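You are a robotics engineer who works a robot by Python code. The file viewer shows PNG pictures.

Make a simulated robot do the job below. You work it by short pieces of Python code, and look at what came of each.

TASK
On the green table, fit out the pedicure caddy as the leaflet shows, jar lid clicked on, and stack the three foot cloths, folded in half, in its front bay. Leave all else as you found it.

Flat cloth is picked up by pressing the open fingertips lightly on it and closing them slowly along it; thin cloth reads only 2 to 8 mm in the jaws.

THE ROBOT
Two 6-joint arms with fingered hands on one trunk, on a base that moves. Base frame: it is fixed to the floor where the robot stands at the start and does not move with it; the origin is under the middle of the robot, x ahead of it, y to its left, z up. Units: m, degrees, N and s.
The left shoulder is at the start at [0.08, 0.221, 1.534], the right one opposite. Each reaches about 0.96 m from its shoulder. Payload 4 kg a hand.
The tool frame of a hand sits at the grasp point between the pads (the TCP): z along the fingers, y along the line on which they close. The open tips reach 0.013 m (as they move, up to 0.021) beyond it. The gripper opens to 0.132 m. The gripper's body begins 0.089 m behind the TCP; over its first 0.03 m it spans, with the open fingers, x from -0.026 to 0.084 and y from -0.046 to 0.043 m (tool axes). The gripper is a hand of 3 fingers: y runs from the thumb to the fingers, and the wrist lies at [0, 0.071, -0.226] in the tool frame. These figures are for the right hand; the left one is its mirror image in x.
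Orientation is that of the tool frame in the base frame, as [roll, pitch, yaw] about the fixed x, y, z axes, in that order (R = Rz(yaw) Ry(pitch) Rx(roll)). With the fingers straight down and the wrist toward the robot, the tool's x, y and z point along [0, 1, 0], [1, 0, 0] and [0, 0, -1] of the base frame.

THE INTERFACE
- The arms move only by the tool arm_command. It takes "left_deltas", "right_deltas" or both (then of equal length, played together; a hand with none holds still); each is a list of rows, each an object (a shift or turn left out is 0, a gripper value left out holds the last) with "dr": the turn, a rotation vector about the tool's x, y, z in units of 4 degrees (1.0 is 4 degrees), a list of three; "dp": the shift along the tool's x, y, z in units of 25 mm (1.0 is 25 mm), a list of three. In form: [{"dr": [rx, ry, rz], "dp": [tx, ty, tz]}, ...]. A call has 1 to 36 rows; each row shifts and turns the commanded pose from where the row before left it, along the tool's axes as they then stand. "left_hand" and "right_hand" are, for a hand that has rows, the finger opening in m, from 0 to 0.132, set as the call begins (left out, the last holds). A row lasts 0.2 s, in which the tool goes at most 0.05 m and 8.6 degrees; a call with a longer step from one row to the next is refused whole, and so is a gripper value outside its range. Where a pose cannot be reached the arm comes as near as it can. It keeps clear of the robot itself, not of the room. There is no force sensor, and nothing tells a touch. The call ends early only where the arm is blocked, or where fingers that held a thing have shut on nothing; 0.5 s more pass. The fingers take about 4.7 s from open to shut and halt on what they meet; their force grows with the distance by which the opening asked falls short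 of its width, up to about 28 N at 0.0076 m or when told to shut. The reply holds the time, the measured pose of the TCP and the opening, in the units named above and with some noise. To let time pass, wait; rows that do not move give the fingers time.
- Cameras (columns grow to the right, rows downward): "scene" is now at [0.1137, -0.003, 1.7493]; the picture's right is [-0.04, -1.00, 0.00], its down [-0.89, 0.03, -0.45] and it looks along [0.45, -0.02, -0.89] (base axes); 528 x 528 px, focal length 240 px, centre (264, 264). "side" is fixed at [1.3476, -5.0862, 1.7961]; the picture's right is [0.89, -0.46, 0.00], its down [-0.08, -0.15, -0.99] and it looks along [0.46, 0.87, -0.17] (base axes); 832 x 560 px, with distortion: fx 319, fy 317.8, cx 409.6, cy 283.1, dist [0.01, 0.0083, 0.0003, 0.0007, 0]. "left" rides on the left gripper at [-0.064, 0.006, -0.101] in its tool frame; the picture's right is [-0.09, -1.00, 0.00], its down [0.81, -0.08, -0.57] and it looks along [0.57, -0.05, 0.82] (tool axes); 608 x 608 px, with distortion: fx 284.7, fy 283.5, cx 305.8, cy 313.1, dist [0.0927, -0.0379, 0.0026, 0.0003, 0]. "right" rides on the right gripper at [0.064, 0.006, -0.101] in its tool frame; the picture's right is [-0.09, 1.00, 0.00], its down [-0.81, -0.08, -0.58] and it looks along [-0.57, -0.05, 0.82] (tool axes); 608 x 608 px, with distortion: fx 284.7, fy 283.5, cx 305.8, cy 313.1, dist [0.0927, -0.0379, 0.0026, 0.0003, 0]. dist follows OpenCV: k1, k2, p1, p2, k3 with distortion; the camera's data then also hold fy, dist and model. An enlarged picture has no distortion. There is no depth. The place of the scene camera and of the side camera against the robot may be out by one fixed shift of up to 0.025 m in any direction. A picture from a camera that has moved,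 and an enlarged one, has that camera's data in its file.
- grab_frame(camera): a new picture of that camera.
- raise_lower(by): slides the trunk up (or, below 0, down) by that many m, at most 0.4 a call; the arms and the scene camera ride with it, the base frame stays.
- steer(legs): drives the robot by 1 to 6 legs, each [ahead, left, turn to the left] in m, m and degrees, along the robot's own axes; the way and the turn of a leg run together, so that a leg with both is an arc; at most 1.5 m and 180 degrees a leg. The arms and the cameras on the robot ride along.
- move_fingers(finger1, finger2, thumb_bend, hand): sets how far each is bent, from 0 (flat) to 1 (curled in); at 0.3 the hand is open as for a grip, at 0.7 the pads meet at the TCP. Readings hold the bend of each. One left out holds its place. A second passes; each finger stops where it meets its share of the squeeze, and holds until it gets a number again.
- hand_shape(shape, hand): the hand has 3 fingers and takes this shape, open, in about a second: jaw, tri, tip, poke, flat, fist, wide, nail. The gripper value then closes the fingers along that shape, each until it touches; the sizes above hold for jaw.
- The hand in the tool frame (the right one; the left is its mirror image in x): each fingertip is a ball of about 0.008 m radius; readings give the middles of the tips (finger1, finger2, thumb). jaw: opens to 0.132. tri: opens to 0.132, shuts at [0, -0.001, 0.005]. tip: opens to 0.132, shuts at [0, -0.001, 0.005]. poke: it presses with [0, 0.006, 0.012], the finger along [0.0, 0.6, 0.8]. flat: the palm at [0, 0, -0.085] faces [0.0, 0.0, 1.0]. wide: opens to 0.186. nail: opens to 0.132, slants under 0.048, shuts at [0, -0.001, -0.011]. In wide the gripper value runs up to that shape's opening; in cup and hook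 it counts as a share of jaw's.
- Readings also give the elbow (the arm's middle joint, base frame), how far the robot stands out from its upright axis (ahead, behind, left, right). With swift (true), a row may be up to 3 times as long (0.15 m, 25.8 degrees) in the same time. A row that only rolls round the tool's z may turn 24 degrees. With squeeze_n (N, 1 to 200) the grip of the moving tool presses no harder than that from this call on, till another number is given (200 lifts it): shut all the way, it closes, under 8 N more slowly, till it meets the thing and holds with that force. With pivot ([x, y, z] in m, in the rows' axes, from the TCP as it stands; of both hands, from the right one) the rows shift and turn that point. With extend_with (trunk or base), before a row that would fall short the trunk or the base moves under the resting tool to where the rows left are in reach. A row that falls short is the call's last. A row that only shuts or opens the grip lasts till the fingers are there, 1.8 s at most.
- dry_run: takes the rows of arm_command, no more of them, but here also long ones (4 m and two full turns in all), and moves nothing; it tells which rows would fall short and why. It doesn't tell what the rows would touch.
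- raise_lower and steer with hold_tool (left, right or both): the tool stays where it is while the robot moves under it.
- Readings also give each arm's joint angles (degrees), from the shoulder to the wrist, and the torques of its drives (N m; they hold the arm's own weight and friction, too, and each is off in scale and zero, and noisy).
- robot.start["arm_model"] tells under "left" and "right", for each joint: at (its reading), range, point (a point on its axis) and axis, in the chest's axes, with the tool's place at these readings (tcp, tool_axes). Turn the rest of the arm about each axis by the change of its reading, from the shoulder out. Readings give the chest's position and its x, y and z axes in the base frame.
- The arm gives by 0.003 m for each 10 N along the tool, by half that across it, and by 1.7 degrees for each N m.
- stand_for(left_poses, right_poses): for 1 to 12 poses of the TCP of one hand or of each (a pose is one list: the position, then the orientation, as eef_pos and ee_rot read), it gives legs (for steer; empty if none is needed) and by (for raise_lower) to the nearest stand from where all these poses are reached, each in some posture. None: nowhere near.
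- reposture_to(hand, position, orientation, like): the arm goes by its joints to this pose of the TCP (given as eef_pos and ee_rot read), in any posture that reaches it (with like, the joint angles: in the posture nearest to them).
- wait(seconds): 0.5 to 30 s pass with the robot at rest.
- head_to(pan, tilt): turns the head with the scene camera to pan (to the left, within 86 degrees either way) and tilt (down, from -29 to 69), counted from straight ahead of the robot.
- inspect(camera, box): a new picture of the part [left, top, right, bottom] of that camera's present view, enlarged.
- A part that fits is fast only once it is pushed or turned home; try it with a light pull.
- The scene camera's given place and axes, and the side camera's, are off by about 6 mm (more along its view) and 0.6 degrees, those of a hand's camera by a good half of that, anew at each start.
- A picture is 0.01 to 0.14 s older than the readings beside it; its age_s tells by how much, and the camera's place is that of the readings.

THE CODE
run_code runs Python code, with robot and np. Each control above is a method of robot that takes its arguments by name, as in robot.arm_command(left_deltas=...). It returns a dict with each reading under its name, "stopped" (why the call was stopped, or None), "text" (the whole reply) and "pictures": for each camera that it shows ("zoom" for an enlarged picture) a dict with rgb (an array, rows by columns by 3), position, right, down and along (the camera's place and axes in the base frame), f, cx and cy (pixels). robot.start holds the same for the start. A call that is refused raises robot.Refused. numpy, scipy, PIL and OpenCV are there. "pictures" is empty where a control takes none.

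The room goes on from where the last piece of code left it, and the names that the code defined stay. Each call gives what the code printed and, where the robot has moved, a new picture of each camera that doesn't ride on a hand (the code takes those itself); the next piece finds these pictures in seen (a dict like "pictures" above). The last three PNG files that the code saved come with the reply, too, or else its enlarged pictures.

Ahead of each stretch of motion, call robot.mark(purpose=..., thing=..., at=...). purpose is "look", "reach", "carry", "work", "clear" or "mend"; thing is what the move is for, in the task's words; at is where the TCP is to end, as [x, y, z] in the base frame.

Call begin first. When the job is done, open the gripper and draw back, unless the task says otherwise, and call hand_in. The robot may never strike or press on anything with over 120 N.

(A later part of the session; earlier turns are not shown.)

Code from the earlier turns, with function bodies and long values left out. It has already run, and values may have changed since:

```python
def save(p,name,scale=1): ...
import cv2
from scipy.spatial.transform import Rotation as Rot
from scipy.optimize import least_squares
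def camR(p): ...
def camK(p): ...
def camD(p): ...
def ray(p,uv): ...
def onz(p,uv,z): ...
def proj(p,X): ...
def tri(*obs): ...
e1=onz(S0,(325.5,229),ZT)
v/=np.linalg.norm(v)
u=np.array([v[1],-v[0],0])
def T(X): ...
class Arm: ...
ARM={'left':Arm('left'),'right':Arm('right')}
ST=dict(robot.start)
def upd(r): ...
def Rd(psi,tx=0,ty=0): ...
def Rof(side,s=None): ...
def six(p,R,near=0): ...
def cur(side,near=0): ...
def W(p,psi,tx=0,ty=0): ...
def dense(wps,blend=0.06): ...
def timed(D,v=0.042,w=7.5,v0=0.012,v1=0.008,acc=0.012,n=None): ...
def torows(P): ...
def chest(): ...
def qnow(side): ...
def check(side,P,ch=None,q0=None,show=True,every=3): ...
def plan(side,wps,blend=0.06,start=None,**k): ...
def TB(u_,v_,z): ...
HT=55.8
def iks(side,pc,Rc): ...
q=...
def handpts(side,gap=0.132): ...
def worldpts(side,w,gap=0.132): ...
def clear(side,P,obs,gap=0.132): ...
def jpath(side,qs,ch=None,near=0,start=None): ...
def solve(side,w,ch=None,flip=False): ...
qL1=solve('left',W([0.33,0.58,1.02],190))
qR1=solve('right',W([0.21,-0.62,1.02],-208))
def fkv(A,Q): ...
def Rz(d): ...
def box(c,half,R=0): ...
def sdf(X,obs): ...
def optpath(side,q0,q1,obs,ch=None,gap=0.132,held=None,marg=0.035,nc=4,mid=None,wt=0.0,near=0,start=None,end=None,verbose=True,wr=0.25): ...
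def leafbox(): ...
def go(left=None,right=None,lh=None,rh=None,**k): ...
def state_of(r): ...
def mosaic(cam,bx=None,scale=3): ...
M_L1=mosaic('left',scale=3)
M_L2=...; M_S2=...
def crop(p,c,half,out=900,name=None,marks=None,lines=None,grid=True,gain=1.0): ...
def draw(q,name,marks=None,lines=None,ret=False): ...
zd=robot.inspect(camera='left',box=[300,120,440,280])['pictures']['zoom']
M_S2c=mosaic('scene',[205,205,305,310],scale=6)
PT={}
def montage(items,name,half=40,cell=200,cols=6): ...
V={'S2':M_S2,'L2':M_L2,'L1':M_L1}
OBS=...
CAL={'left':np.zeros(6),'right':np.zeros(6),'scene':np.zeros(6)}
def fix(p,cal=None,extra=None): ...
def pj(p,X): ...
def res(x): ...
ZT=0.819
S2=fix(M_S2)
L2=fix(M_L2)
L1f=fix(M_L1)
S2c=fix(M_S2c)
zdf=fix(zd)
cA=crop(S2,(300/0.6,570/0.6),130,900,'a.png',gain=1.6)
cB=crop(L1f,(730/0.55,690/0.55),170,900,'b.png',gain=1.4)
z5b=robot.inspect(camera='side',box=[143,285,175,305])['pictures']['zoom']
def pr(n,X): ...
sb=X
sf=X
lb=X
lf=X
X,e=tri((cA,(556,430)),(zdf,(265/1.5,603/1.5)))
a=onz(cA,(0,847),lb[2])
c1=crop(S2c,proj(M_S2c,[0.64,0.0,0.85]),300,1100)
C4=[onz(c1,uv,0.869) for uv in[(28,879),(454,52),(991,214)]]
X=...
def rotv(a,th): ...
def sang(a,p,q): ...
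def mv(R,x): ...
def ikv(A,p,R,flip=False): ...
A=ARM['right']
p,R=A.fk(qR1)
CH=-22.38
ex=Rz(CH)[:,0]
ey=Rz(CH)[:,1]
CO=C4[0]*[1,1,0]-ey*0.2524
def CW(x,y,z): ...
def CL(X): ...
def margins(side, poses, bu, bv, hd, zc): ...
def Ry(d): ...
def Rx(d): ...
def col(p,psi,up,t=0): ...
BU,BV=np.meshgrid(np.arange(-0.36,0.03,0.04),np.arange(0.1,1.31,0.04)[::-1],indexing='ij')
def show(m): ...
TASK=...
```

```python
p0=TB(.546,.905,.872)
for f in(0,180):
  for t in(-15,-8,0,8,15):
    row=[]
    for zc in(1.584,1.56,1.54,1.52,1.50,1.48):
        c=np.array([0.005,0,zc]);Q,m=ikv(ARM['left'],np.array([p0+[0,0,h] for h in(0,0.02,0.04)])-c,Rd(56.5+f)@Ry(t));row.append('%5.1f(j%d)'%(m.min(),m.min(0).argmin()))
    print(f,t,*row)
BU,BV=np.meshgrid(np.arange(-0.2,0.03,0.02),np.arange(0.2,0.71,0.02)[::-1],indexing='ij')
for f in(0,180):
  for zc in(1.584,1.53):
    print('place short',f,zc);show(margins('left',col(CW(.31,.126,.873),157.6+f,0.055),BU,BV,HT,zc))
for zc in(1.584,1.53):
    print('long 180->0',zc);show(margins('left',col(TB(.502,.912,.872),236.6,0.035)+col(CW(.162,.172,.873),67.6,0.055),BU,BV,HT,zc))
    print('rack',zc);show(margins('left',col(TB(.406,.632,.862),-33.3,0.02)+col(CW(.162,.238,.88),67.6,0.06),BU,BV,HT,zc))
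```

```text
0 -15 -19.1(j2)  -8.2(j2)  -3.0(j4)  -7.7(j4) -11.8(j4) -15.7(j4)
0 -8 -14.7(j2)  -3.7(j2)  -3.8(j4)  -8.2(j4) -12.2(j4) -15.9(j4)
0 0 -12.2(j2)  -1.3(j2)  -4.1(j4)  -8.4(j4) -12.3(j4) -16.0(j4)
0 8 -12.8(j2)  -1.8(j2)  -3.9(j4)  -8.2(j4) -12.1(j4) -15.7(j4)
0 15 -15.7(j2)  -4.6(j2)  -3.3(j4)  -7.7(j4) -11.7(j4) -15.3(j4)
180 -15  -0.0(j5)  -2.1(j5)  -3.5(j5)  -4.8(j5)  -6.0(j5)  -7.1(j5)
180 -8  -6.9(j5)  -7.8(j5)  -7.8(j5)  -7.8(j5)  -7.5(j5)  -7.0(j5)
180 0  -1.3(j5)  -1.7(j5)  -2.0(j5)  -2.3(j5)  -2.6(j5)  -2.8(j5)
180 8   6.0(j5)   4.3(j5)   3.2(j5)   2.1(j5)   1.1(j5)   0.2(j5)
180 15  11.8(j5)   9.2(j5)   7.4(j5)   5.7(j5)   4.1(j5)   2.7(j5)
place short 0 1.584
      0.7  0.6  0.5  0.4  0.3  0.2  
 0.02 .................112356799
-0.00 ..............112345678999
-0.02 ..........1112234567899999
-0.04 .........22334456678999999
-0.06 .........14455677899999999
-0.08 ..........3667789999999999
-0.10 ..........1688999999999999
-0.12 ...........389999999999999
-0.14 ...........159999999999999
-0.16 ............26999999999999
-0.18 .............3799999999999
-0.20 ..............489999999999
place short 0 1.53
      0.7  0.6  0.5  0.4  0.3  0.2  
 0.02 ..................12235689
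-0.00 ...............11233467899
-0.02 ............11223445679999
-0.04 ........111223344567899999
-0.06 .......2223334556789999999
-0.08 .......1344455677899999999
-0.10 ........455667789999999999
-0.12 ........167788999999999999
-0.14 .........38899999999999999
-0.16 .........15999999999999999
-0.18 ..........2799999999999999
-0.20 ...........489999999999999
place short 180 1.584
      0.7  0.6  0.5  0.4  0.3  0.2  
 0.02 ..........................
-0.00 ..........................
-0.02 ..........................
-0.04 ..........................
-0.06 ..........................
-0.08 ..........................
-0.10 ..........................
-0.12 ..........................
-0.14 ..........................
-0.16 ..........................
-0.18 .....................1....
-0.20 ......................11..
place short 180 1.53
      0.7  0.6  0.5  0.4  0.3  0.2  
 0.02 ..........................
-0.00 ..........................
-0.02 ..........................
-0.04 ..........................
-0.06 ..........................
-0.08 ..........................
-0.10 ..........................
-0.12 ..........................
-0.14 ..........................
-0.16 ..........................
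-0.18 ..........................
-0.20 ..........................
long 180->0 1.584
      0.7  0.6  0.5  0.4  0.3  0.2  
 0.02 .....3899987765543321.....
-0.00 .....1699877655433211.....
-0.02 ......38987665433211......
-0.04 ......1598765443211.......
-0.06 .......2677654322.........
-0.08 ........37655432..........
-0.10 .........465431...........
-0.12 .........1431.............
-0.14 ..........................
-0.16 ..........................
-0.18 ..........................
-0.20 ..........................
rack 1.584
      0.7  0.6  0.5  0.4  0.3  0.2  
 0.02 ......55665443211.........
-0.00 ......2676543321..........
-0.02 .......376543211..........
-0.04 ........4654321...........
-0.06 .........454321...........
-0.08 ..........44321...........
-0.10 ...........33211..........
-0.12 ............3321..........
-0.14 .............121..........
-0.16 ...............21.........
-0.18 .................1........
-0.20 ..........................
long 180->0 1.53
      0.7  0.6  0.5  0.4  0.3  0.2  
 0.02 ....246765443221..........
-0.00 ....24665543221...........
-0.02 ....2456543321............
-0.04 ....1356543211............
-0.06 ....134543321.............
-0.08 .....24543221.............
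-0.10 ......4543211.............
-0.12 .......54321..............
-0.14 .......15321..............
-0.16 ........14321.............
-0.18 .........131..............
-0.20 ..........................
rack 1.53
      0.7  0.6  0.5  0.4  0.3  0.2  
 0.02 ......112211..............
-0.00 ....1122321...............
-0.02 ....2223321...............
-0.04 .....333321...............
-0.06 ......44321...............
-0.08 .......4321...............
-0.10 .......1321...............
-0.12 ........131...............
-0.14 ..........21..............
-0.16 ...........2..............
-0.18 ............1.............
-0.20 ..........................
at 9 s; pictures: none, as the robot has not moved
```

```python
DH=146.5; dv=Rz(DH)[:,0]; du=Rz(DH-90)[:,0]
sE=(sb+sf)/2; lE=(lb+lf)/2
# check direction with the left view
for uv in[(398,22),(415,22),(240,0),(256,0)]:
    X=onz(L2,np.array(uv)/0.55,0.888); print(uv,(X-sE)@dv,(X-sE)@du,(X-lE)@du)
SC=sE+dv*0.117; LC=lE+dv*0.149
def cyl(p,r_,z1,z0=0.819): return box([p[0],p[1],(z0+z1)/2],[r_,r_,(z1-z0)/2],HT)
OB={'table':box(TB(0.34,0.78,0.779),[0.34,0.78,0.04],HT),'table2':box(TB(1.05,0.78,0.80),[0.36,0.9,0.06],HT),'leaf':leafbox(),
 'caddy':box(CW(.214,.126,.844),[.2145,.1262,.025],CH),'short':box([*SC[:2],.857],[.117,.004,.031],DH),'long':box([*LC[:2],.857],[.149,.003,.031],DH),
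 'holder':box([*((SC+LC)/2)[:2],.834],[.16,.045,.015],DH),'rack':box(TB(.406,.657,.84),[.142,.031,.022],56.7),
 'teal':cyl(PT['teal'],.017,.926),'yel':cyl(PT['yel'],.017,.926),'pur':cyl(PT['pur'],.017,.926),'pink':cyl(PT['pink'],.017,.926),'blue':cyl(TB(.33,1.22,0),.04,.926),'jar':cyl(TB(.16,.705,0),.03,.865)}
def obs(*skip): return [b for k,b in OB.items() if k not in skip]
def solve(side,w,ch=None,flip=False,quiet=False):
    c,C=ch or chest();Q,m=ikv(ARM[side],C.T@(w[:3]-c),C.T@Rd(*w[3:]),flip)
    if not quiet: print('q',np.degrees(Q[0]).round(0),'margin',m[0].round(0))
    return Q[0]
g0=SC-dv*0.004
for z in(0.895,0.905,0.912,0.92,0.93): print(z,end=' ');solve('left',W([*g0[:2],z],56.5))
hov=W([*g0[:2],0.910],56.5)
D=optpath('left',qnow('left'),solve('left',hov),obs(),gap=0.05,start=cur('left',190),end=hov,marg=0.04)
PL=timed(D,w=8.0,v1=0.005);check('left',PL,every=2)
print(robot.dry_run(left_deltas=torows(PL))['text'])
```

```text
(398, 22) 0.1979583621737557 -0.001233106106146688 0.04310024880335775
(415, 22) 0.1932021453384979 0.004118165449028697 0.04845152035853314
(240, 0) 0.24545907249541968 -0.04511814922379973 -0.0007847943142952926
(256, 0) 0.24107709120413978 -0.04018671387050883 0.0041466410389956075
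0.895 q [ 59.  44.  12.  -2. -97.  -2.] margin [ 48.  80.  -2. 162.  18. 170.]
0.905 q [  59.   40.   24.   -2. -103.   -2.] margin [ 48.  84.   2. 162.  12. 170.]
0.912 q [  59.   37.   29.   -2. -106.   -2.] margin [ 48.  87.   6. 162.   9. 170.]
0.92 q [  59.   36.   34.   -2. -109.   -3.] margin [ 48.  88.   9. 162.   6. 169.]
0.93 q [  59.   34.   39.   -2. -113.   -3.] margin [ 48.  90.  13. 162.   2. 169.]
q [  59.   38.   28.   -2. -106.   -2.] margin [ 48.  86.   5. 162.   9. 170.]
clear [0.149 0.145 0.142 0.133 0.121 0.109 0.097 0.084 0.072 0.061 0.052 0.047 0.046 0.045 0.042 0.032] max tilt 5 len 0.19
0 [  0.328   0.58    1.071 189.9    -0.047  -0.313] [ 62.   3. 108.  31. -84. 132.] elbow [0.1  0.27 1.21] 
2 [  0.332   0.587   1.056 180.906   0.1     0.874] [ 63.   5. 102.  34. -87. 123.] elbow [0.11 0.29 1.21] 
4 [  0.337   0.599   1.035 165.433   0.429   2.716] [ 63.  10.  93.  36. -93. 108.] elbow [0.12 0.31 1.22] 
6 [  0.341   0.611   1.014 149.596   1.077   3.825] [  63.   15.   84.   36. -100.   93.] elbow [0.14 0.34 1.23] 
8 [  0.344   0.624   0.99  133.722   2.253   3.815] [  62.   19.   73.   34. -104.   77.] elbow [0.15 0.36 1.24] 
10 [  0.347   0.634   0.966 117.851   3.421   3.031] [  62.   24.   62.   30. -106.   60.] elbow [0.17 0.38 1.26] 
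12 [  0.347   0.642   0.952 101.974   3.475   2.131] [  61.   29.   52.   23. -109.   44.] elbow [0.18 0.41 1.27] 
14 [ 0.343  0.648  0.948 86.189  1.96   1.594] [  60.   34.   43.   15. -111.   28.] elbow [0.19 0.43 1.29] 
16 [ 0.336  0.647  0.939 71.296  0.313  1.162] [  60.   37.   35.    7. -111.   12.] elbow [0.21 0.44 1.31] 
18 [ 0.328  0.642  0.922 61.219 -0.088  0.506] [  59.   38.   30.    1. -108.    2.] elbow [0.21 0.45 1.31] 
20 [ 0.323  0.639  0.91  56.5    0.     0.   ] [  59.   38.   28.   -2. -106.   -2.] elbow [0.21 0.44 1.31] 
left rows 20 worst margin(deg,row,joint) (np.float64(3.1), 15, 4) err 0.0000 max dq 8.5 min elbow z 1.21
every row is in reach
left fingertips at the last pose, as now bent (base frame): [[0.373, 0.694, 0.905], [0.353, 0.707, 0.905], [0.281, 0.576, 0.906]]
at 9 s; pictures: scene, side
```

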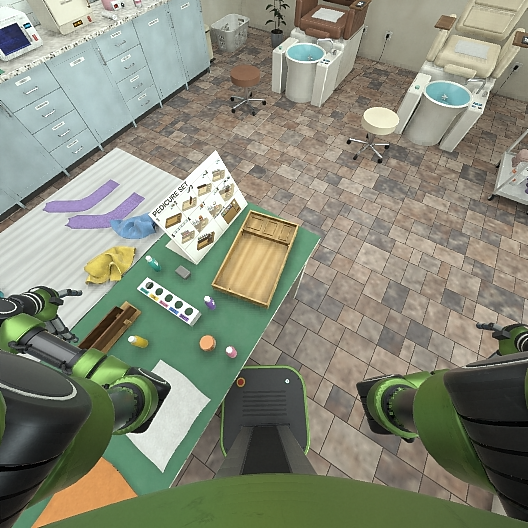

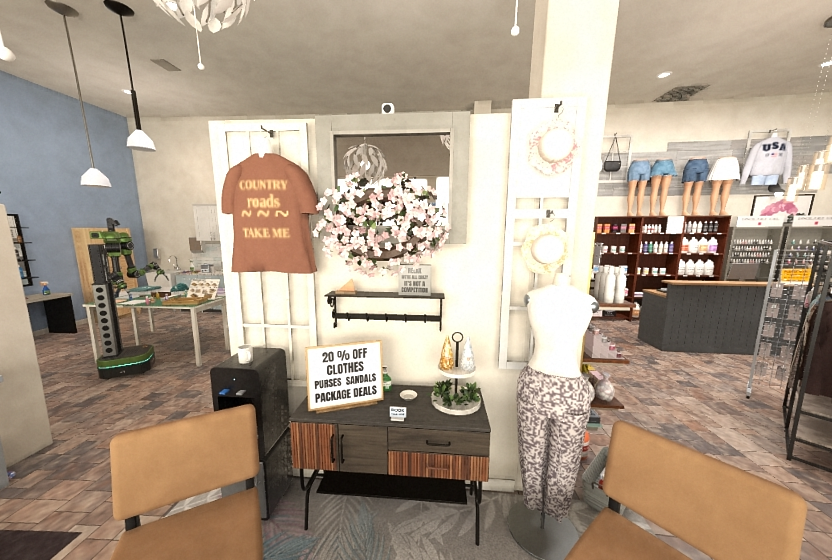

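```python
DH=146.1; dv=Rz(DH)[:,0]; du=Rz(DH-90)[:,0]; SC=sE+dv*0.117; LC=lE+dv*0.149
g0=SC-dv*0.003; hov=W([*g0[:2],0.912],DH-90)
D=optpath('left',qnow('left'),solve('left',hov),obs(),gap=0.05,start=cur('left',190),end=hov,marg=0.04)
PL=timed(D,w=8.0,v1=0.004)
robot.mark(purpose='reach',thing='short divider',at=[*g0[:2],0.872])
r=go(PL,lh=0.028)
M_L3=mosaic('left',scale=3);L3=fix(M_L3)
draw(crop(L3,(L3['cx'],L3['cy']),900,1100),'a.png',lines=[(sE,sE+dv*0.234),(lE,lE+dv*0.298)],marks=[PT[k] for k in PT])
print(ST['left_fingertips'])
```

```text
q [  59.   38.   28.   -2. -106.   -3.] margin [ 48.  86.   5. 162.   9. 169.]
clear [0.149 0.144 0.142 0.132 0.12  0.108 0.095 0.082 0.068 0.056 0.047 0.043 0.043 0.044 0.042 0.034] max tilt 5 len 0.19
t 13.5 stopped None
left at [ 0.3227  0.6401  0.911  56.4003 -0.1945  0.2493] err [-0.   0.2 -1.   0.3 -0.2  0.2] gap 0.0273 q [59.6, 36.9, 0.0, 30.0, -2.1, -107.1, -3.0]
[[-0.0125, 0.0201, 0.0055], [0.0123, 0.0214, 0.0051], [0.0002, -0.0225, 0.0046]]
at 13 s; pictures: scene, side, a.png
```

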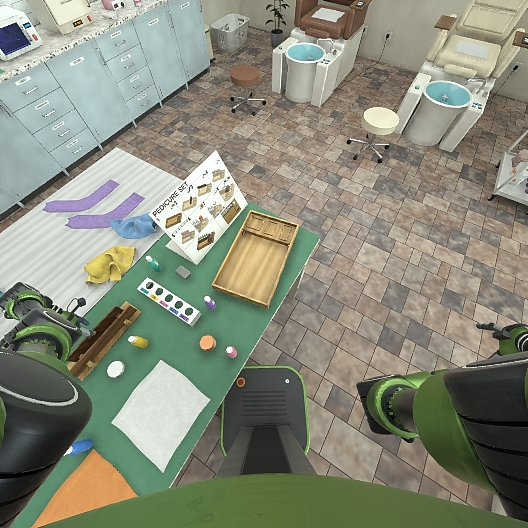

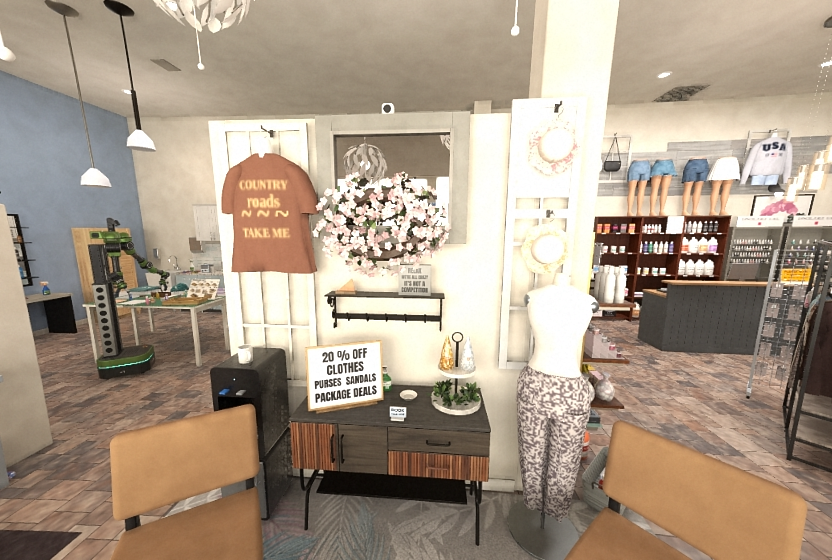

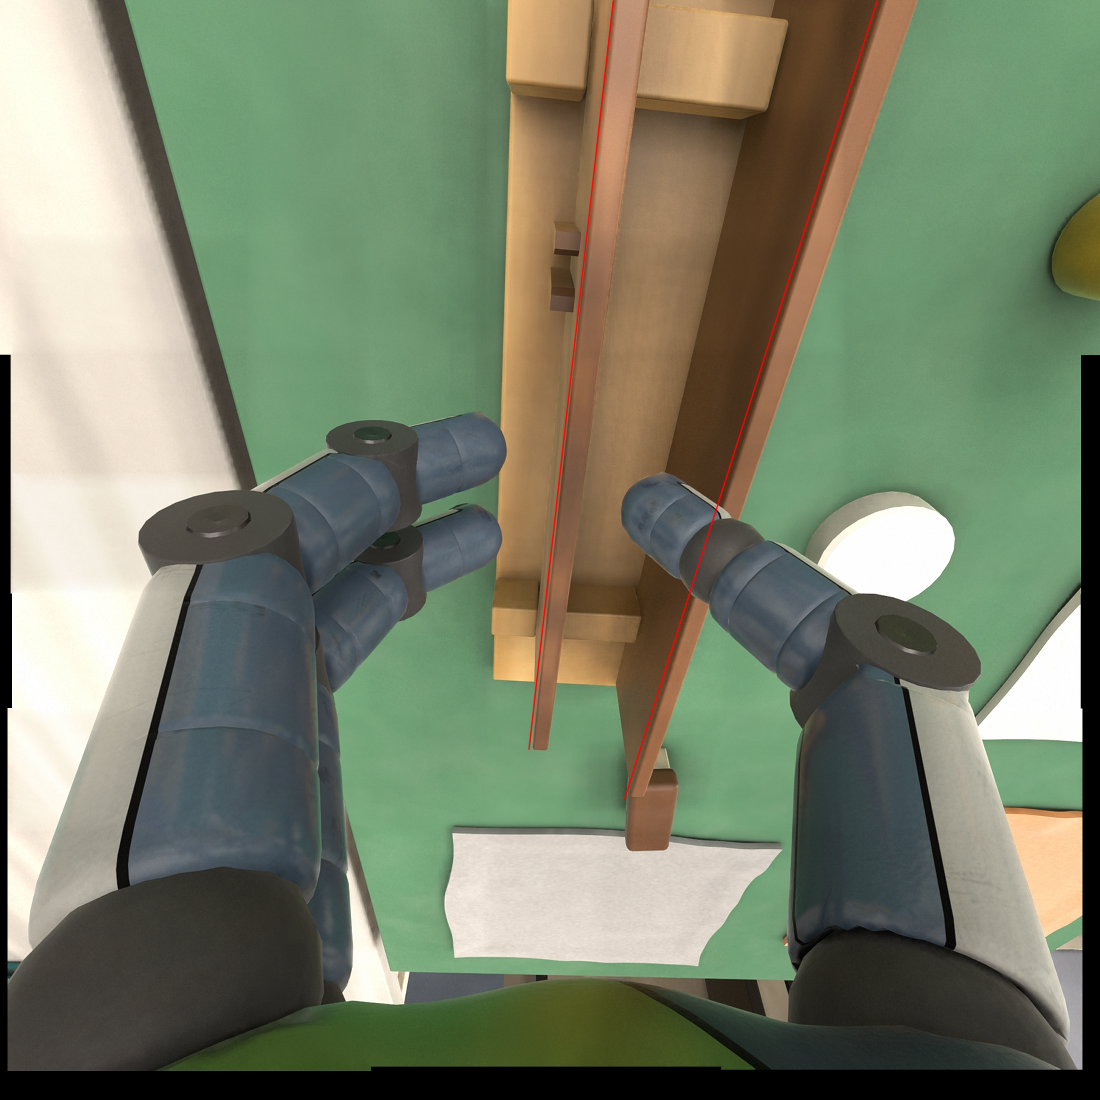

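```python
M_S3=mosaic('scene',[50,270,200,470],scale=6);S3=fix(M_S3)
cL3=crop(L3,(L3['cx'],L3['cy']),900,1100)
def back(q,p,uv): return (np.array(uv,float)-[q['cx'],q['cy']])/q['f']*p['f']+[p['cx'],p['cy']]
cS3=crop(S3,proj(S3,[0.31,0.6,0.85]),300,1100,'a.png',gain=1.3)
def toolpose(p,side):
    return np.array(p['st'][side+'_eef_pos']),Rof(side,p['st'])
def tips(p,side):
    t,R=toolpose(p,side);return np.array(p['st'][side+'_fingertips'])@R.T+t
def drawballs(q,C_,r_):
    im=q['rgb']
    for c_ in C_:
        d=c_-q['position'];D_=np.linalg.norm(d);d/=D_;a=np.cross(d,[0.3,0.2,1]);a/=np.linalg.norm(a);b=np.cross(d,a);th=np.linspace(0,2*np.pi,40)[:,None]
        uv=pj(q,c_+r_*1.002*(np.cos(th)*a+np.sin(th)*b));cv2.polylines(im,[(uv*16).astype(np.int32)],True,(255,255,0),1,cv2.LINE_AA,4)
q=crop(L3,pj(L3,tips(M_L3,'left').mean(0)),(260,170),1100);drawballs(q,tips(M_L3,'left'),0.008);save(q,'b.png')
q=crop(L2,pj(L2,tips(M_L2,'left').mean(0))+[150,0],(750,260),1500);drawballs(q,tips(M_L2,'left'),0.008);save(q,'c.png')
```

```text
Traceback (most recent call last):
  File "code23", line 14, in <module>
    q=crop(L3,pj(L3,tips(M_L3,'left').mean(0)),(260,170),1100);drawballs(q,tips(M_L3,'left'),0.008);save(q,'b.png')
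                    ~~~~^^^^^^^^^^^^^
  File "code23", line 8, in tips
    t,R=toolpose(p,side);return np.array(p['st'][side+'_fingertips'])@R.T+t
        ~~~~~~~~^^^^^^^^
  File "code23", line 6, in toolpose
    return np.array(p['st'][side+'_eef_pos']),Rof(side,p['st'])
                    ~~~~~~~^^^^^^^^^^^^^^^^^
KeyError: 'left_eef_pos'
at 13 s; pictures: a.png
```

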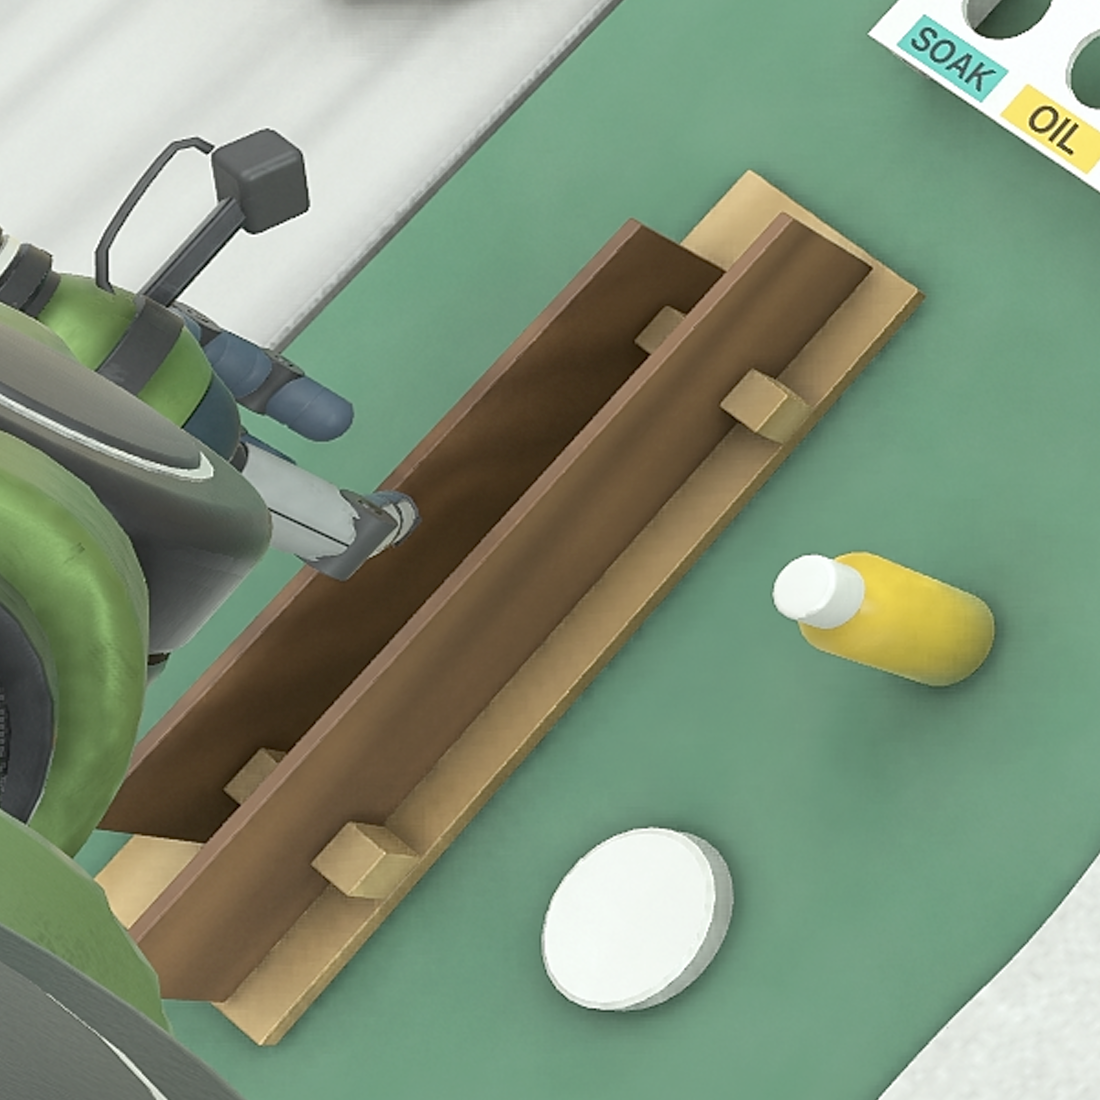

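```python
print(M_L3['st'].keys())
def rawof(p): return {**p,**p['raw']} if 'raw' in p else p
for side,p,s in[('left',robot.start['pictures']['left'],robot.start),('left',M_L3,ST),('right',robot.start['pictures']['right'],robot.start),('right',robot.grab_frame(camera='right')['pictures']['right'],ST)]:
    R=Rof(side,s);print(side,R.T@(p['position']-s[side+'_eef_pos']),Rot.from_matrix(R.T@camR(p)).as_rotvec(degrees=True))
g=robot.grab_frame(camera='left');print(g['text'])
```

```text
dict_keys(['stopped', '3.09 times; it has an f, cx and cy of its own'])
left [-0.0647  0.0066 -0.1014] [-26.4373  29.027  -92.0537]
left [-0.065   0.0062 -0.1014] [-26.3881  29.1315 -91.9831]
right [ 0.0637  0.0059 -0.1015] [-26.5977 -29.1455  92.0205]
right [ 0.0651  0.0056 -0.1015] [-26.4865 -29.1012  91.9756]
taken
at 13 s; pictures: none, as the robot has not moved
```

```python
MT={'left':np.array([-0.0644,0.0061,-0.1014]),'right':np.array([0.0644,0.0061,-0.1014])}
MR={'left':Rot.from_rotvec([-26.48,29.10,-92.01],degrees=True).as_matrix(),'right':Rot.from_rotvec([-26.48,-29.10,92.01],degrees=True).as_matrix()}
def toolpose(p):
    side=p['cam'];p=rawof(p);R=camR(p)@MR[side].T;return p['position']-R@MT[side],R
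def tips(p):
    t,R=toolpose(p);return np.array(p['tips'])@R.T+t
M_L3['tips']=ST['left_fingertips'];M_L2['tips']=M_L1['tips']=robot.start['left_fingertips']
_mosaic=mosaic
def mosaic(cam,bx=None,scale=3):
    m=_mosaic(cam,bx,scale);m['st']=dict(ST)
    if cam!='scene':m['tips']=ST[cam+'_fingertips']
    return m
q=crop(L3,pj(L3,tips(M_L3).mean(0)),(260,170),1100);drawballs(q,tips(M_L3),0.008);save(q,'b.png');qb=q
q=crop(L2,pj(L2,tips(M_L2).mean(0))+[150,0],(750,260),1500);drawballs(q,tips(M_L2),0.008);save(q,'c.png');qc=q
print(pj(qb,tips(M_L3)),pj(qc,tips(M_L2)))
```

```text
[[348.6683 172.0942]
 [328.2431 491.8996]
 [968.2087 396.3309]] [[ 219.7842  148.263 ]
 [ 261.2201  307.4707]
 [1275.7027  312.2256]]
at 13 s; pictures: b.png, c.png
```

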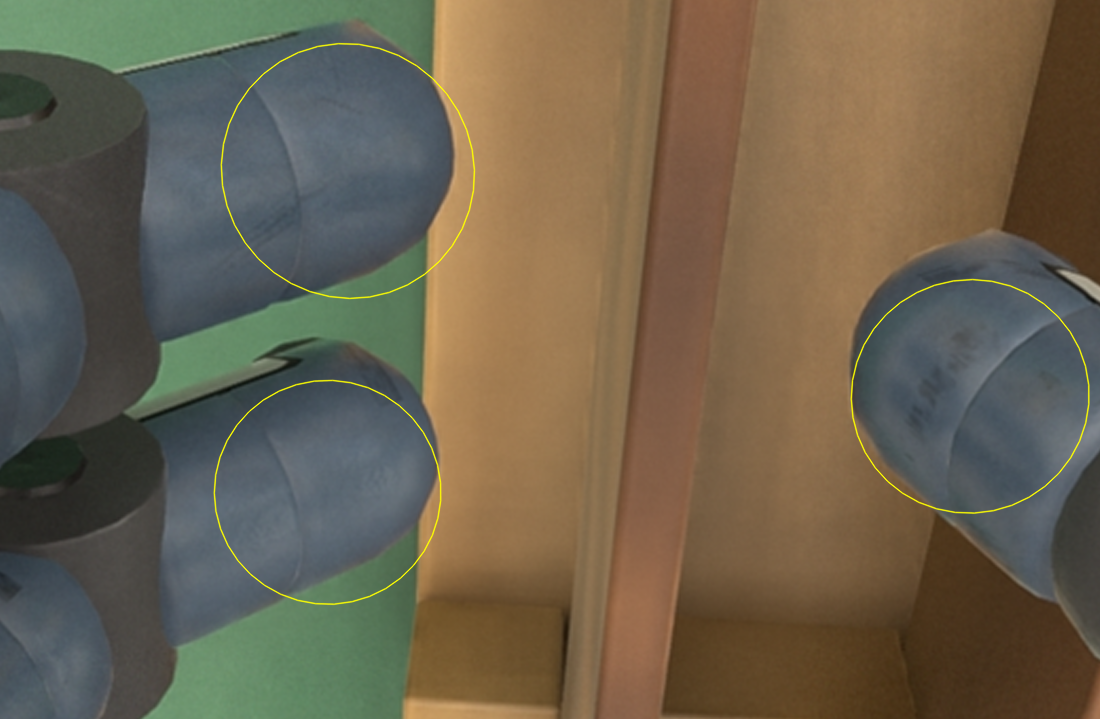

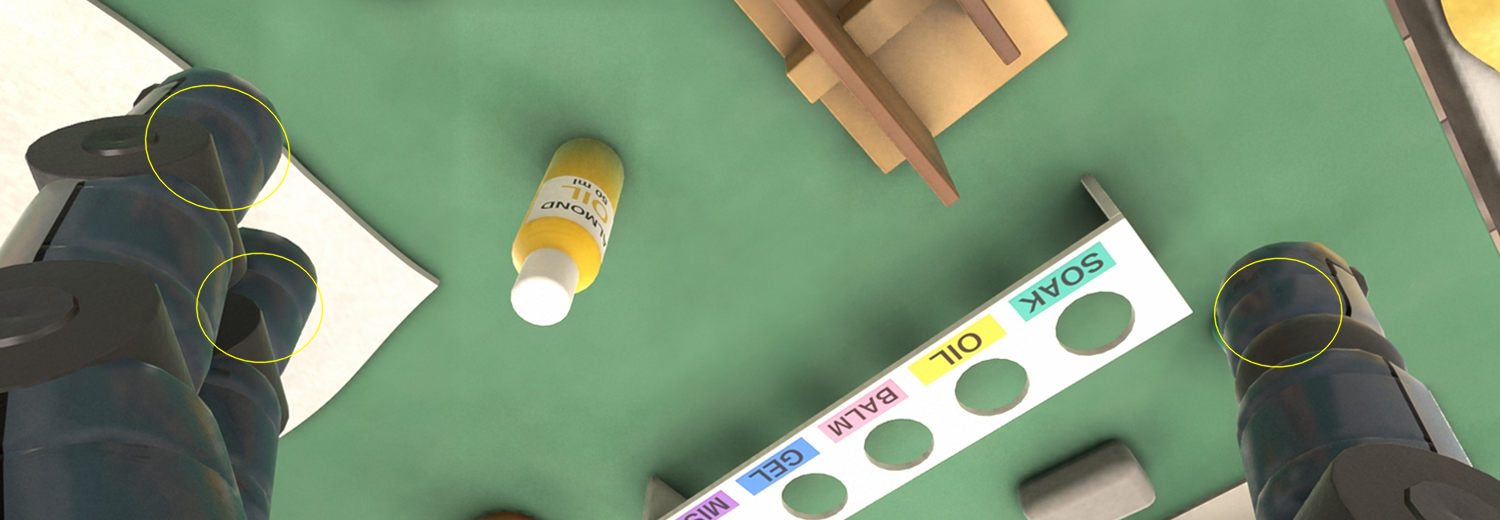

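```python
from scipy.ndimage import map_coordinates, gaussian_filter1d
def B(x0,x1,y0,y1,z0,z1): return [x0,x1,y0,y1,z0,z1]
def place(bs,o,R):
    bs=np.array(bs,float);return [(o+R@((b[0::2]+b[1::2])/2),np.abs(b[1::2]-b[0::2])/2,R) for b in bs]
EDG=[]
for ax in range(3):
    for s1 in(-1,1):
        for s2 in(-1,1):
            a=np.zeros(3);a[(ax+1)%3]=s1;a[(ax+2)%3]=s2;d=np.zeros(3);d[ax]=1;EDG.append((a,d))
def hit(o,X,bxs,sh=0.0005):
    H=np.zeros(len(X),bool)
    for c,h,R in bxs:
        oo=(o-c)@R;dd=(X-o)@R;dd=np.where(np.abs(dd)<1e-12,1e-12,dd);hh=np.maximum(h-sh,1e-5)
        t1=(-hh-oo)/dd;t2=(hh-oo)/dd;tn=np.minimum(t1,t2).max(1);tf=np.maximum(t1,t2).min(1);H|=(tn<tf)&(tn<1)&(tf>0)
    return H
def handocc(side,p=None,st=None):
    # capsules of the hand as spheres
    if p is not None: t,R=toolpose(p);tp=np.array(p['tips'])
    else: t=np.array(st[side+'_eef_pos']);R=Rof(side,st);tp=np.array(st[side+'_fingertips'])
    S=[]
    for k,a in enumerate(tp):
        sg=-1 if k==2 else 1;g=abs(a[1]);f=(g-0.009)/0.066
        j1=a+[0,sg*(0.017-0.012*f),-0.016-0.006*f];j2=np.array([a[0],sg*(0.05+0.022*f),-0.04-0.012*f]);j3=np.array([a[0],sg*0.032,-0.089])
        for u_,v_,r0,r1 in((a,j1,.0105,.012),(j1,j2,.012,.014),(j2,j3,.014,.017)):
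            for s in np.linspace(0,1,6):S.append([*(u_+(v_-u_)*s),r0+(r1-r0)*s])
    S.append([0,0,-0.118,0.043]);S=np.array(S);S[:,:3]=S[:,:3]@R.T+t;return S
def hitS(o,X,S):
    if S is None or not len(S):return np.zeros(len(X),bool)
    d=X-o;L_=np.linalg.norm(d,axis=1);d=d/L_[:,None];c=S[:,:3]-o;t=d@c.T;d2=(c*c).sum(1)[None]-t*t
    return ((d2<S[:,3]**2)&(t>0)&(t<L_[:,None]+S[:,3])).any(1)
def armocc(side,st):
    M=np.array(st['chest axes']).T;c=np.array(st['chest position']);q=np.radians(np.array(st[side+'_joint angles'])[[0,1,3,4,5,6]]);p,R,P,_=ARM[side].fk(q,True)
    P=P@M.T+c;p=M@p+c;R=M@R;S=[]
    for a,b,r_ in((P[1],P[2],.075),(P[2],P[4],.06),(P[4],p+R@[0,0,-0.12],.052)):
        for s in np.linspace(0,1,12):S.append([*(a+(b-a)*s),r_])
    S.append([*(p+R@(MT[side]*[1.05,1,1.08])),0.024]);S.append([*(p+R@(MT[side]*[0.7,1,1.1])),0.015])
    return np.vstack([np.array(S),handocc(side,st=st)])
def occ_of(p):
    S=[]
    if p['cam']!='scene' and 'tips' in p:S.append(handocc(p['cam'],p))
    if 'left_eef_pos' in p.get('st',{}):
        for s in('left','right'):
            if s!=p['cam']:S.append(armocc(s,p['st']))
    return np.vstack(S) if S else None
def esamples(p,bxs,others=(),step=22,nobottom=True):
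    out=[];o=p['position'];H_,W_=p['rgb'].shape[:2]
    for i,(c,h,R) in enumerate(bxs):
        for a,d in EDG:
            if nobottom and a[2]<0 and abs(c[2]-h[2]-ZT)<0.003:continue
            e=np.array([c+R@(h*(a-d)),c+R@(h*(a+d))]);dep=(e-o)@p['along']
            if dep.max()<0.03:continue
            Lp=2*(h@d)*p['f']/max(0.05,dep.mean())*np.linalg.norm(np.cross(R@d,(e.mean(0)-o)/np.linalg.norm(e.mean(0)-o)))
            if Lp<6:continue
            n=max(1,min(40,int(Lp/step)))
            for t in (np.arange(n)+.5)/n*2-1:out.append([i,*(a+d*t),*d,min(0.8/n,0.6)])
    if not out:return np.zeros((0,8))
    out=np.array(out);X,_=epts(bxs,out);uv=pj(p,X)
    ok=((X-o)@p['along']>0.03)&(uv[:,0]>14)&(uv[:,0]<W_-15)&(uv[:,1]>14)&(uv[:,1]<H_-15)
    ok&=~hit(o,X,list(bxs)+list(others))&~hitS(o,X,occ_of(p))
    # drop edges buried in or lying flush inside another box
    for j,b in enumerate(bxs):
        d_=np.abs((X-b[0])@b[2])-b[1];ok&=~((out[:,0]!=j)&(d_.max(1)<2e-4)&((np.abs(d_)<2e-4).sum(1)<=0))
    return out[ok]
def epts(bxs,S):
    i=S[:,0].astype(int);c=np.array([b[0] for b in bxs])[i];h=np.array([b[1] for b in bxs])[i];R=np.array([b[2] for b in bxs])[i]
    return c+mv(R,h*S[:,1:4]),mv(R,h*S[:,4:7])*S[:,7:8]
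def emeasure(p,X,Dv,k,thr=2.0):
    uv=pj(p,X);tn=pj(p,X+Dv)-uv;ln=np.linalg.norm(tn,axis=1);tn=tn/ln[:,None];n=np.c_[-tn[:,1],tn[:,0]];ln=np.minimum(ln,12)
    s=np.arange(-k-3,k+3.01,0.5);a=np.linspace(-1,1,7)
    P=uv[:,None,None]+n[:,None,None]*s[None,:,None,None]+(tn*ln[:,None])[:,None,None]*a[None,None,:,None]
    if 'lg' not in p:p['lg']=(np.log(p['rgb'].astype(np.float32)+25)*100)
    I=np.stack([map_coordinates(p['lg'][...,c],[P[...,1],P[...,0]],order=1,mode='nearest') for c in range(3)],-1)
    g=np.linalg.norm(gaussian_filter1d(np.median(I,2),1.6,axis=1,order=1),axis=2)*2
    pk=(g[:,1:-1]>=g[:,:-2])&(g[:,1:-1]>g[:,2:])&(np.abs(s[1:-1])<=k)
    sc=np.where(pk,np.minimum(g[:,1:-1],12)**0.7*np.exp(-0.5*(s[1:-1]/(0.7*k))**2),0);j=sc.argmax(1)+1;r_=np.arange(len(j))
    y0,y1,y2=g[r_,j-1],g[r_,j],g[r_,j+1];off=s[j]+0.25*(y0-y2)/np.minimum(y0-2*y1+y2,-1e-6)
    ok=(sc.max(1)>0)&(y1>thr)&(p['rgb'][uv[:,1].astype(int).clip(0,p['rgb'].shape[0]-1),uv[:,0].astype(int).clip(0,p['rgb'].shape[1]-1)].max(1)>3)
    return uv+n*off[:,None],n,ok,np.minimum(y1/8,1)**0.5
def efit(model,P,free,views,kmm=(4,2.5,1.5,1.0),prior=None,others=(),pts=None,verbose=True,step=22):
    # P: dict of values; 'cal_<cam>' and 'ex_<tag>' entries are 6-vectors
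    P={k:np.array(v_,float) for k,v_ in P.items()};prior=prior or {}
    def un(x):
        Q=dict(P);i=0
        for k in free:n=P[k].size;Q[k]=x[i:i+n].reshape(P[k].shape);i+=n
        return Q
    def fv(Q): 
        cal={c:Q.get('cal_'+c,CAL[c]) for c in CAL}
        return [fix(p,cal,Q.get('ex_'+str(p.get('tag')),EX.get(p.get('tag')))) for p in views]
    def md(Q,p): return model(Q,p)
    x=np.concatenate([P[k].ravel() for k in free])
    for p in views:
        if 'lg' not in p:p['lg']=(np.log(p['rgb'].astype(np.float32)+25)*100)
    for km in kmm:
        Q=un(x);M=[]
        for p in fv(Q):
            bx=md(Q,p);S=esamples(p,bx,others,step)
            if not len(S):M.append(None);continue
            X,Dv=epts(bx,S);dep=np.median((X-p['position'])@p['along']);k=max(2.0,min(25,km*1e-3*p['f']/dep))
            m,n,ok,w=emeasure(p,X,Dv,k);dep=((X-p['position'])@p['along'])[ok]
            sig=np.hypot(0.35,0.00025*p['f']/dep);M.append((S[ok],m[ok],n[ok],w[ok]/sig,dep/p['f']*1e3) if ok.any() else None)
        def res(x,parts=False):
            Q=un(x);F=fv(Q);out=[]
            for p,m in zip(F,M):
                out.append(np.zeros(0) if m is None else((pj(p,epts(md(Q,p),m[0])[0])-m[1])*m[2]).sum(1)*(m[4] if parts else m[3]))
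            if parts:return out
            e=np.concatenate(out);c=max(1.0,km*0.8);e=np.sign(e)*c*np.sqrt(np.log1p((e/c)**2))*0.5
            pr_=[((Q[k]-m0)/sg).ravel() for k,(m0,sg) in prior.items() if k in free]
            return np.concatenate([e]+pr_+([pts(Q,F)] if pts else[]))
        s=least_squares(res,x,x_scale='jac',max_nfev=12);x=s.x
    Q=un(x)
    if verbose:
        print('n/median mm per view:',[(len(e),round(float(np.median(np.abs(e))),2)) if len(e) else None for e in res(x,True)])
        sd=np.sqrt(np.diag(np.linalg.pinv(s.jac.T@s.jac)));SD=un(sd)
        for k in free:
            sc=np.array([57.3]*3+[1e3]*3) if k[:3] in('cal','ex_') else 1
            print(' ',k,(Q[k]*sc).round(4),'+-',(SD[k]*sc).round(4))
    return Q
EX={}
def overlay(p,bxs,name=None,c=None,half=None,out=1100,others=(),gain=1.0):
    if c is not None:p=crop(p,pj(p,np.array(c)),half,out,gain=gain);p.pop('lg',None)
    im=p['rgb'].copy();S=esamples(p,bxs,others,step=10,nobottom=False)
    if len(S):
        X,Dv=epts(bxs,S);a=pj(p,X-Dv*0.7);b=pj(p,X+Dv*0.7)
        for a_,b_ in zip(a,b):
            if max(np.abs(a_).max(),np.abs(b_).max())<1e4:cv2.line(im,tuple((a_*16).astype(int).tolist()),tuple((b_*16).astype(int).tolist()),(255,0,0),1,cv2.LINE_AA,4)
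    if name:save(im,name)
    return im
# points first, to get within reach of the edges
zd['tips']=M_L2['tips']
V.update(L3=M_L3,S3=M_S3,zd=zd)
bL=lambda uv:back(cL3,L3,uv);bS=lambda uv:back(cS3,S3,uv);bA=lambda uv:back(cA,S2,uv);bB=lambda uv:back(cB,L1f,uv);bz=lambda uv:np.array(uv)/1.5
OBS2=OBS+[('sb','S2',bA((364,193))),('sb','L1',bB((430,746))),('sb','zd',bz((608,558))),('lf','S2',bA((619,194))),('lf','L1',bB((578,534))),('lf','zd',bz((468,852))),
 ('mFF','zd',bz((258,490))),('mFF','L3',bL((768,110))),('mNF','zd',bz((313,560))),('mNF','L3',bL((789,19))),('mNB','zd',bz((462,432))),('mNB','L3',bL((647,5))),('mNB','S3',bS((668,307))),
 ('mFB','zd',bz((415,368))),('mFB','L3',bL((637,97))),('mFB','S3',bS((636,341))),('lid','L2',np.array((297,288))/.55),('lid','L3',bL((884,555))),('lid','S3',bS((630,918))),('hBL','L3',bL((493,679))),('hBL','S3',bS((95,878)))]
names=sorted({o[0] for o in OBS2})
for k in names:PT[k]=tri(*[(fix(V[v_]),uv) for kk,v_,uv in OBS2 if kk==k])[0]
def res(x):
    cal={'left':x[:6],'scene':x[6:12]};F={k:fix(p,cal) for k,p in V.items()};X=dict(zip(names,x[12:].reshape(-1,3)))
    return np.r_[np.concatenate([pj(F[v_],X[k])-uv for k,v_,uv in OBS2]),x[:3]/np.radians(.35),x[3:6]/.003,x[6:9]/np.radians(.6),x[9:12]/.015]
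s=least_squares(res,np.r_[CAL['left'],CAL['scene'],np.concatenate([PT[k] for k in names])],loss='soft_l1',x_scale=0.001)
x=s.x;print('left',np.degrees(x[:3]),x[3:6]*1e3,'scene',np.degrees(x[6:9]),x[9:12]*1e3)
for (k,v_,uv),e in zip(OBS2,s.fun[:2*len(OBS2)].reshape(-1,2)):
    if np.abs(e).max()>1.5:print(k,v_,e.round(1))
for k,X in zip(names,x[12:].reshape(-1,3)):PT[k]=X;print(k,X)
CAL['left']=x[:6];CAL['scene']=x[6:12]
```

```text
left [ 0.0804  0.6031 -0.2428] [-6.6409  4.3467  2.0626] scene [ 0.1071 -1.0059 -1.2298] [  5.9246 -14.4636   6.4249]
mNF zd [-0.3 -3.1]
mFB zd [-1.5 -0.2]
lid L2 [1.6 0.4]
lid L3 [-0.3  5.1]
lid S3 [2.6 0.5]
hBL S3 [-4.7 -0.2]
cBL [0.5077 0.2121 0.8721]
cFL [ 0.4146 -0.0235  0.8713]
hB [0.4559 0.576  0.8289]
hBL [0.2061 0.7395 0.8295]
hF [0.4075 0.5006 0.8291]
leafBL [0.6251 0.297  0.8274]
leafI [0.635  0.2954 0.8319]
lf [0.4164 0.5193 0.8908]
lid [0.191  0.5485 0.8294]
mFB [0.3839 0.5896 0.8495]
mFF [0.3661 0.5588 0.8385]
mNB [0.3973 0.5815 0.8484]
mNF [0.3804 0.5503 0.8392]
pink [0.2414 0.1151 0.9268]
pur [0.4289 0.2099 0.9275]
rMB [0.3981 0.2513 0.8643]
rMF [0.3458 0.2839 0.8636]
rSB [0.5491 0.4897 0.8651]
rSF [0.4969 0.5227 0.8651]
sb [0.4171 0.5765 0.8911]
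teal [0.6093 0.4728 0.9274]
w1 [0.2234 0.3884 0.8253]
yel [0.2823 0.4642 0.9276]
at 13 s; pictures: none, as the robot has not moved
```

```python
OBS2=[o for o in OBS2 if o[0] not in('mFF','mNF','lid','hBL')];names=sorted({o[0] for o in OBS2})
s=least_squares(res,np.r_[np.zeros(12),np.concatenate([PT[k] for k in names])],loss='soft_l1',x_scale=0.001)
x=s.x;print('left',np.degrees(x[:3]),x[3:6]*1e3,'scene',np.degrees(x[6:9]),x[9:12]*1e3)
for (k,v_,uv),e in zip(OBS2,s.fun[:2*len(OBS2)].reshape(-1,2)):
    if np.abs(e).max()>1.2:print(k,v_,e.round(1))
for k,X in zip(names,x[12:].reshape(-1,3)):PT[k]=X
print({k:PT[k] for k in['hF','hB','sb','lf','mNB','mFB','rSF','rMF','cBL','w1']})
CAL['left']=x[:6];CAL['scene']=x[6:12]
L3=fix(M_L3);S3=fix(M_S3);cL3=crop(L3,(L3['cx'],L3['cy']),900,1100);cS3n=dict(cS3);cS3n.update({k:S3[k] for k in('position','right','down','along')})
o=PT['hF'];zb=o[2];zt=PT['sb'][2];zk=PT['mNB'][2]
def HL(X):X=X-o;return np.array([X@dv,X@du,X[2]]).round(4)
for n_,p,uv,z in[('holder far front',cS3n,(260,1043),zb),('holder far back',cL3,(493,679),zb),('long far bottom',cS3n,(222,1002),zb),('long far top b',cL3,(631,795),zt),('long far top f',cL3,(644,796),zt),('short far top b',cL3,(533,749),zt),('short far top f',cL3,(547,749),zt),('short far bottom',cS3n,(100,830),zb),
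  ('blk1',cS3n,(752,369),zk),('blk1',cS3n,(757,432),zk),('blk2',cS3n,(349,821),zk),('blk2',cS3n,(351,896),zk),('back blk',cL3,(507,82),zk),('back blk',cL3,(585,90),zk),('mid',cL3,(789,19),zk),('rib',cL3,(553,236),.868),('rib',cL3,(553,254),.868),('rib',cL3,(550,287),.868),('rib',cL3,(550,308),.868)]:print(n_,HL(onz(p,uv,z)))
for k in['hB','sb','lf','mNB','mFB']:print(k,HL(PT[k]))
```

```text
left [ 0.0724  0.4352 -0.4482] [-5.7244  4.3525  2.1793] scene [ 0.088  -0.5466 -1.429 ] [ -3.2637 -15.7265   4.5868]
mFB zd [-1.3 -0.1]
{'hF': array([0.4074, 0.5004, 0.8283]), 'hB': array([0.4556, 0.5758, 0.8281]), 'sb': array([0.4169, 0.5764, 0.8904]), 'lf': array([0.4162, 0.5191, 0.8902]), 'mNB': array([0.3973, 0.5812, 0.8469]), 'mFB': array([0.3838, 0.5893, 0.8481]), 'rSF': array([0.4965, 0.5227, 0.8645]), 'rMF': array([0.3457, 0.2844, 0.8644]), 'cBL': array([0.508 , 0.2121, 0.8719]), 'w1': array([0.2233, 0.3882, 0.8262])}
holder far front [ 0.2998 -0.0066  0.    ]
holder far back [0.3023 0.0861 0.    ]
long far bottom [ 0.2987  0.0143 -0.    ]
long far top b [0.2983 0.0221 0.0621]
long far top f [0.2985 0.0163 0.0621]
short far top b [0.2694 0.0669 0.0621]
short far top f [0.2689 0.0615 0.0621]
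short far bottom [0.2872 0.0941 0.    ]
blk1 [0.053  0.0179 0.0186]
blk1 [ 0.0677 -0.001   0.0186]
blk2 [0.2333 0.0139 0.0186]
blk2 [ 0.2482 -0.0058  0.0186]
back blk [0.0697 0.0919 0.0186]
back blk [0.0691 0.0732 0.0186]
mid [0.052  0.0289 0.0186]
rib [0.0985 0.0779 0.0397]
rib [0.1022 0.0775 0.0397]
rib [0.1095 0.0775 0.0397]
rib [0.1143 0.0769 0.0397]
hB [ 0.0021  0.0895 -0.0002]
sb [0.0344 0.0684 0.0621]
lf [0.0031 0.0205 0.0619]
mNB [0.0534 0.0615 0.0186]
mFB [0.0691 0.0607 0.0198]
at 13 s; pictures: none, as the robot has not moved
```

```python
def fr(p,z): return np.array([p[0],p[1],z]),Rz(np.degrees(p[2]))
def m_holder(Q):
    o,R=fr(Q['hp'],Q['zt']);L_,Wd,th,bh=Q['hd'];a0,a1,b0,b1=Q['hb'];y1,y2,y3,y4=Q['hy']
    bs=[B(0,L_,0,-Wd,0,th)]
    for x0,x1 in((a0,a1),(b0,b1)):
        for ya,yb in((0,y1),(y2,y3),(y4,Wd)):bs.append(B(x0,x1,-ya,-yb,th,bh))
    return place(bs,o,R)
def div_boxes(Q,which):
    h,t=Q['dv']
    if which=='long':L_=Q['Ll'];return [B(-L_/2,L_/2,-t/2,t/2,0,h)]
    L_=Q['Ls'];x,g,w,d,rh=Q['rb']
    return [B(-L_/2,L_/2,-t/2,t/2,0,h),B(x-g/2-w,x-g/2,-t/2-d,-t/2,0,rh),B(x+g/2,x+g/2+w,-t/2-d,-t/2,0,rh)]
def m_div(Q,which):
    p=Q['p_'+which];o,R=fr(p,Q['zt']+Q['hd'][2]);return place(div_boxes(Q,which),o,R@Rx(np.degrees(p[3])))
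def rack_boxes(Q):
    L_,Wd,h,t,tl=Q['rd'];return [B(-L_/2,L_/2,-Wd/2,Wd/2,h-t,h),B(-L_/2,-L_/2+tl,-Wd/2,Wd/2,0,h-t),B(L_/2-tl,L_/2,-Wd/2,Wd/2,0,h-t)]
def m_rack(Q): return place(rack_boxes(Q),*fr(Q['rp'],Q['zt']))
def caddy_boxes(Q,detail=True):
    L_,Wd,h,t,fl=Q['cd'];xs,ys,g,w,d,rh=Q['cs'];xp,zp,zf,tf=Q['cpl']
    bs=[B(0,L_,0,t,0,h),B(0,L_,Wd-t,Wd,0,h),B(0,t,t,Wd-t,0,h),B(L_-t,L_,t,Wd-t,0,h),B(t,xp,t,Wd-t,0,fl),B(xp,L_-t,t,Wd-t,0,zp)]
    for a,b in((-g/2-w,-g/2),(g/2,g/2+w)):bs+=[B(xs+a,xs+b,t,t+d,fl,rh),B(xs+a,xs+b,Wd-t-d,Wd-t,fl,rh),B(t,t+d,ys+a,ys+b,fl,rh)]
    if detail:
        for k in('pk1','pk2','pk3'):
            cx,cy,a,b=Q[k];a/=2;b/=2
            bs+=[B(cx-a-tf,cx-a,cy-b-tf,cy+b+tf,zp,zf),B(cx+a,cx+a+tf,cy-b-tf,cy+b+tf,zp,zf),B(cx-a,cx+a,cy-b-tf,cy-b,zp,zf),B(cx-a,cx+a,cy+b,cy+b+tf,zp,zf)]
    return bs
def m_caddy(Q): return place(caddy_boxes(Q),*fr(Q['cp'],Q['zt']))
ZT=0.8215
DH=146.1+1.2;dv=Rz(DH)[:,0];du=Rz(DH-90)[:,0];hF=PT['hF']
rc=(PT['rSF']+PT['rMB'])/2;rh_=np.arctan2(*(PT['rMF']-PT['rSF'])[1::-1])
S2c=fix(M_S2c);c1n=dict(c1);c1n.update({k:S2c[k] for k in('position','right','down','along')})
C4=[onz(c1n,uv,0.872) for uv in[(28,879),(454,52),(991,214)]];CH=np.degrees(np.arctan2(*(C4[1]-C4[0])[1::-1]));ex=Rz(CH)[:,0];ey=Rz(CH)[:,1];CO=C4[0]*[1,1,0]-ey*0.252
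P=dict(zt=ZT,hp=[*hF[:2],np.radians(DH)],hd=[.30,.09,.007,.027],hb=[.053,.069,.233,.249],hy=[.018,.027,.063,.072],dv=[.062,.005],Ll=.296,Ls=.234,rb=[-.045,.0075,.004,.006,.04],
 p_long=[*(hF+dv*.151+du*.0228)[:2],np.radians(DH),0],p_short=[*(hF+dv*.152+du*.0668)[:2],np.radians(DH),0],rd=[.283,.062,.043,.004,.004],rp=[*rc[:2],rh_],
 cd=[.428,.252,.05,.008,.006],cp=[*CO[:2],np.radians(CH)],cs=[.3097,.1716,.009,.004,.006,.046],cpl=[.316,.028,.034,.003],pk1=[.3745,.204,.061,.061],pk2=[.3745,.126,.069,.046],pk3=[.3745,.051,.081,.033],cal_left=CAL['left'],cal_scene=CAL['scene'])
P={k:np.array(v_,float) for k,v_ in P.items()}
def m_all(Q,p=None): return m_holder(Q)+m_div(Q,'long')+m_div(Q,'short')+m_rack(Q)+m_caddy(Q)
overlay(L3,m_all(P),'a.png',c=L3['position']+L3['along'],half=900)
overlay(S2c,m_all(P),'b.png',c=CW(.214,.126,.85),half=340)
overlay(fix(M_L2),m_all(P),'c.png',c=fix(M_L2)['position']+fix(M_L2)['along'],half=900)
```

```text
at 13 s; pictures: a.png, b.png, c.png
```

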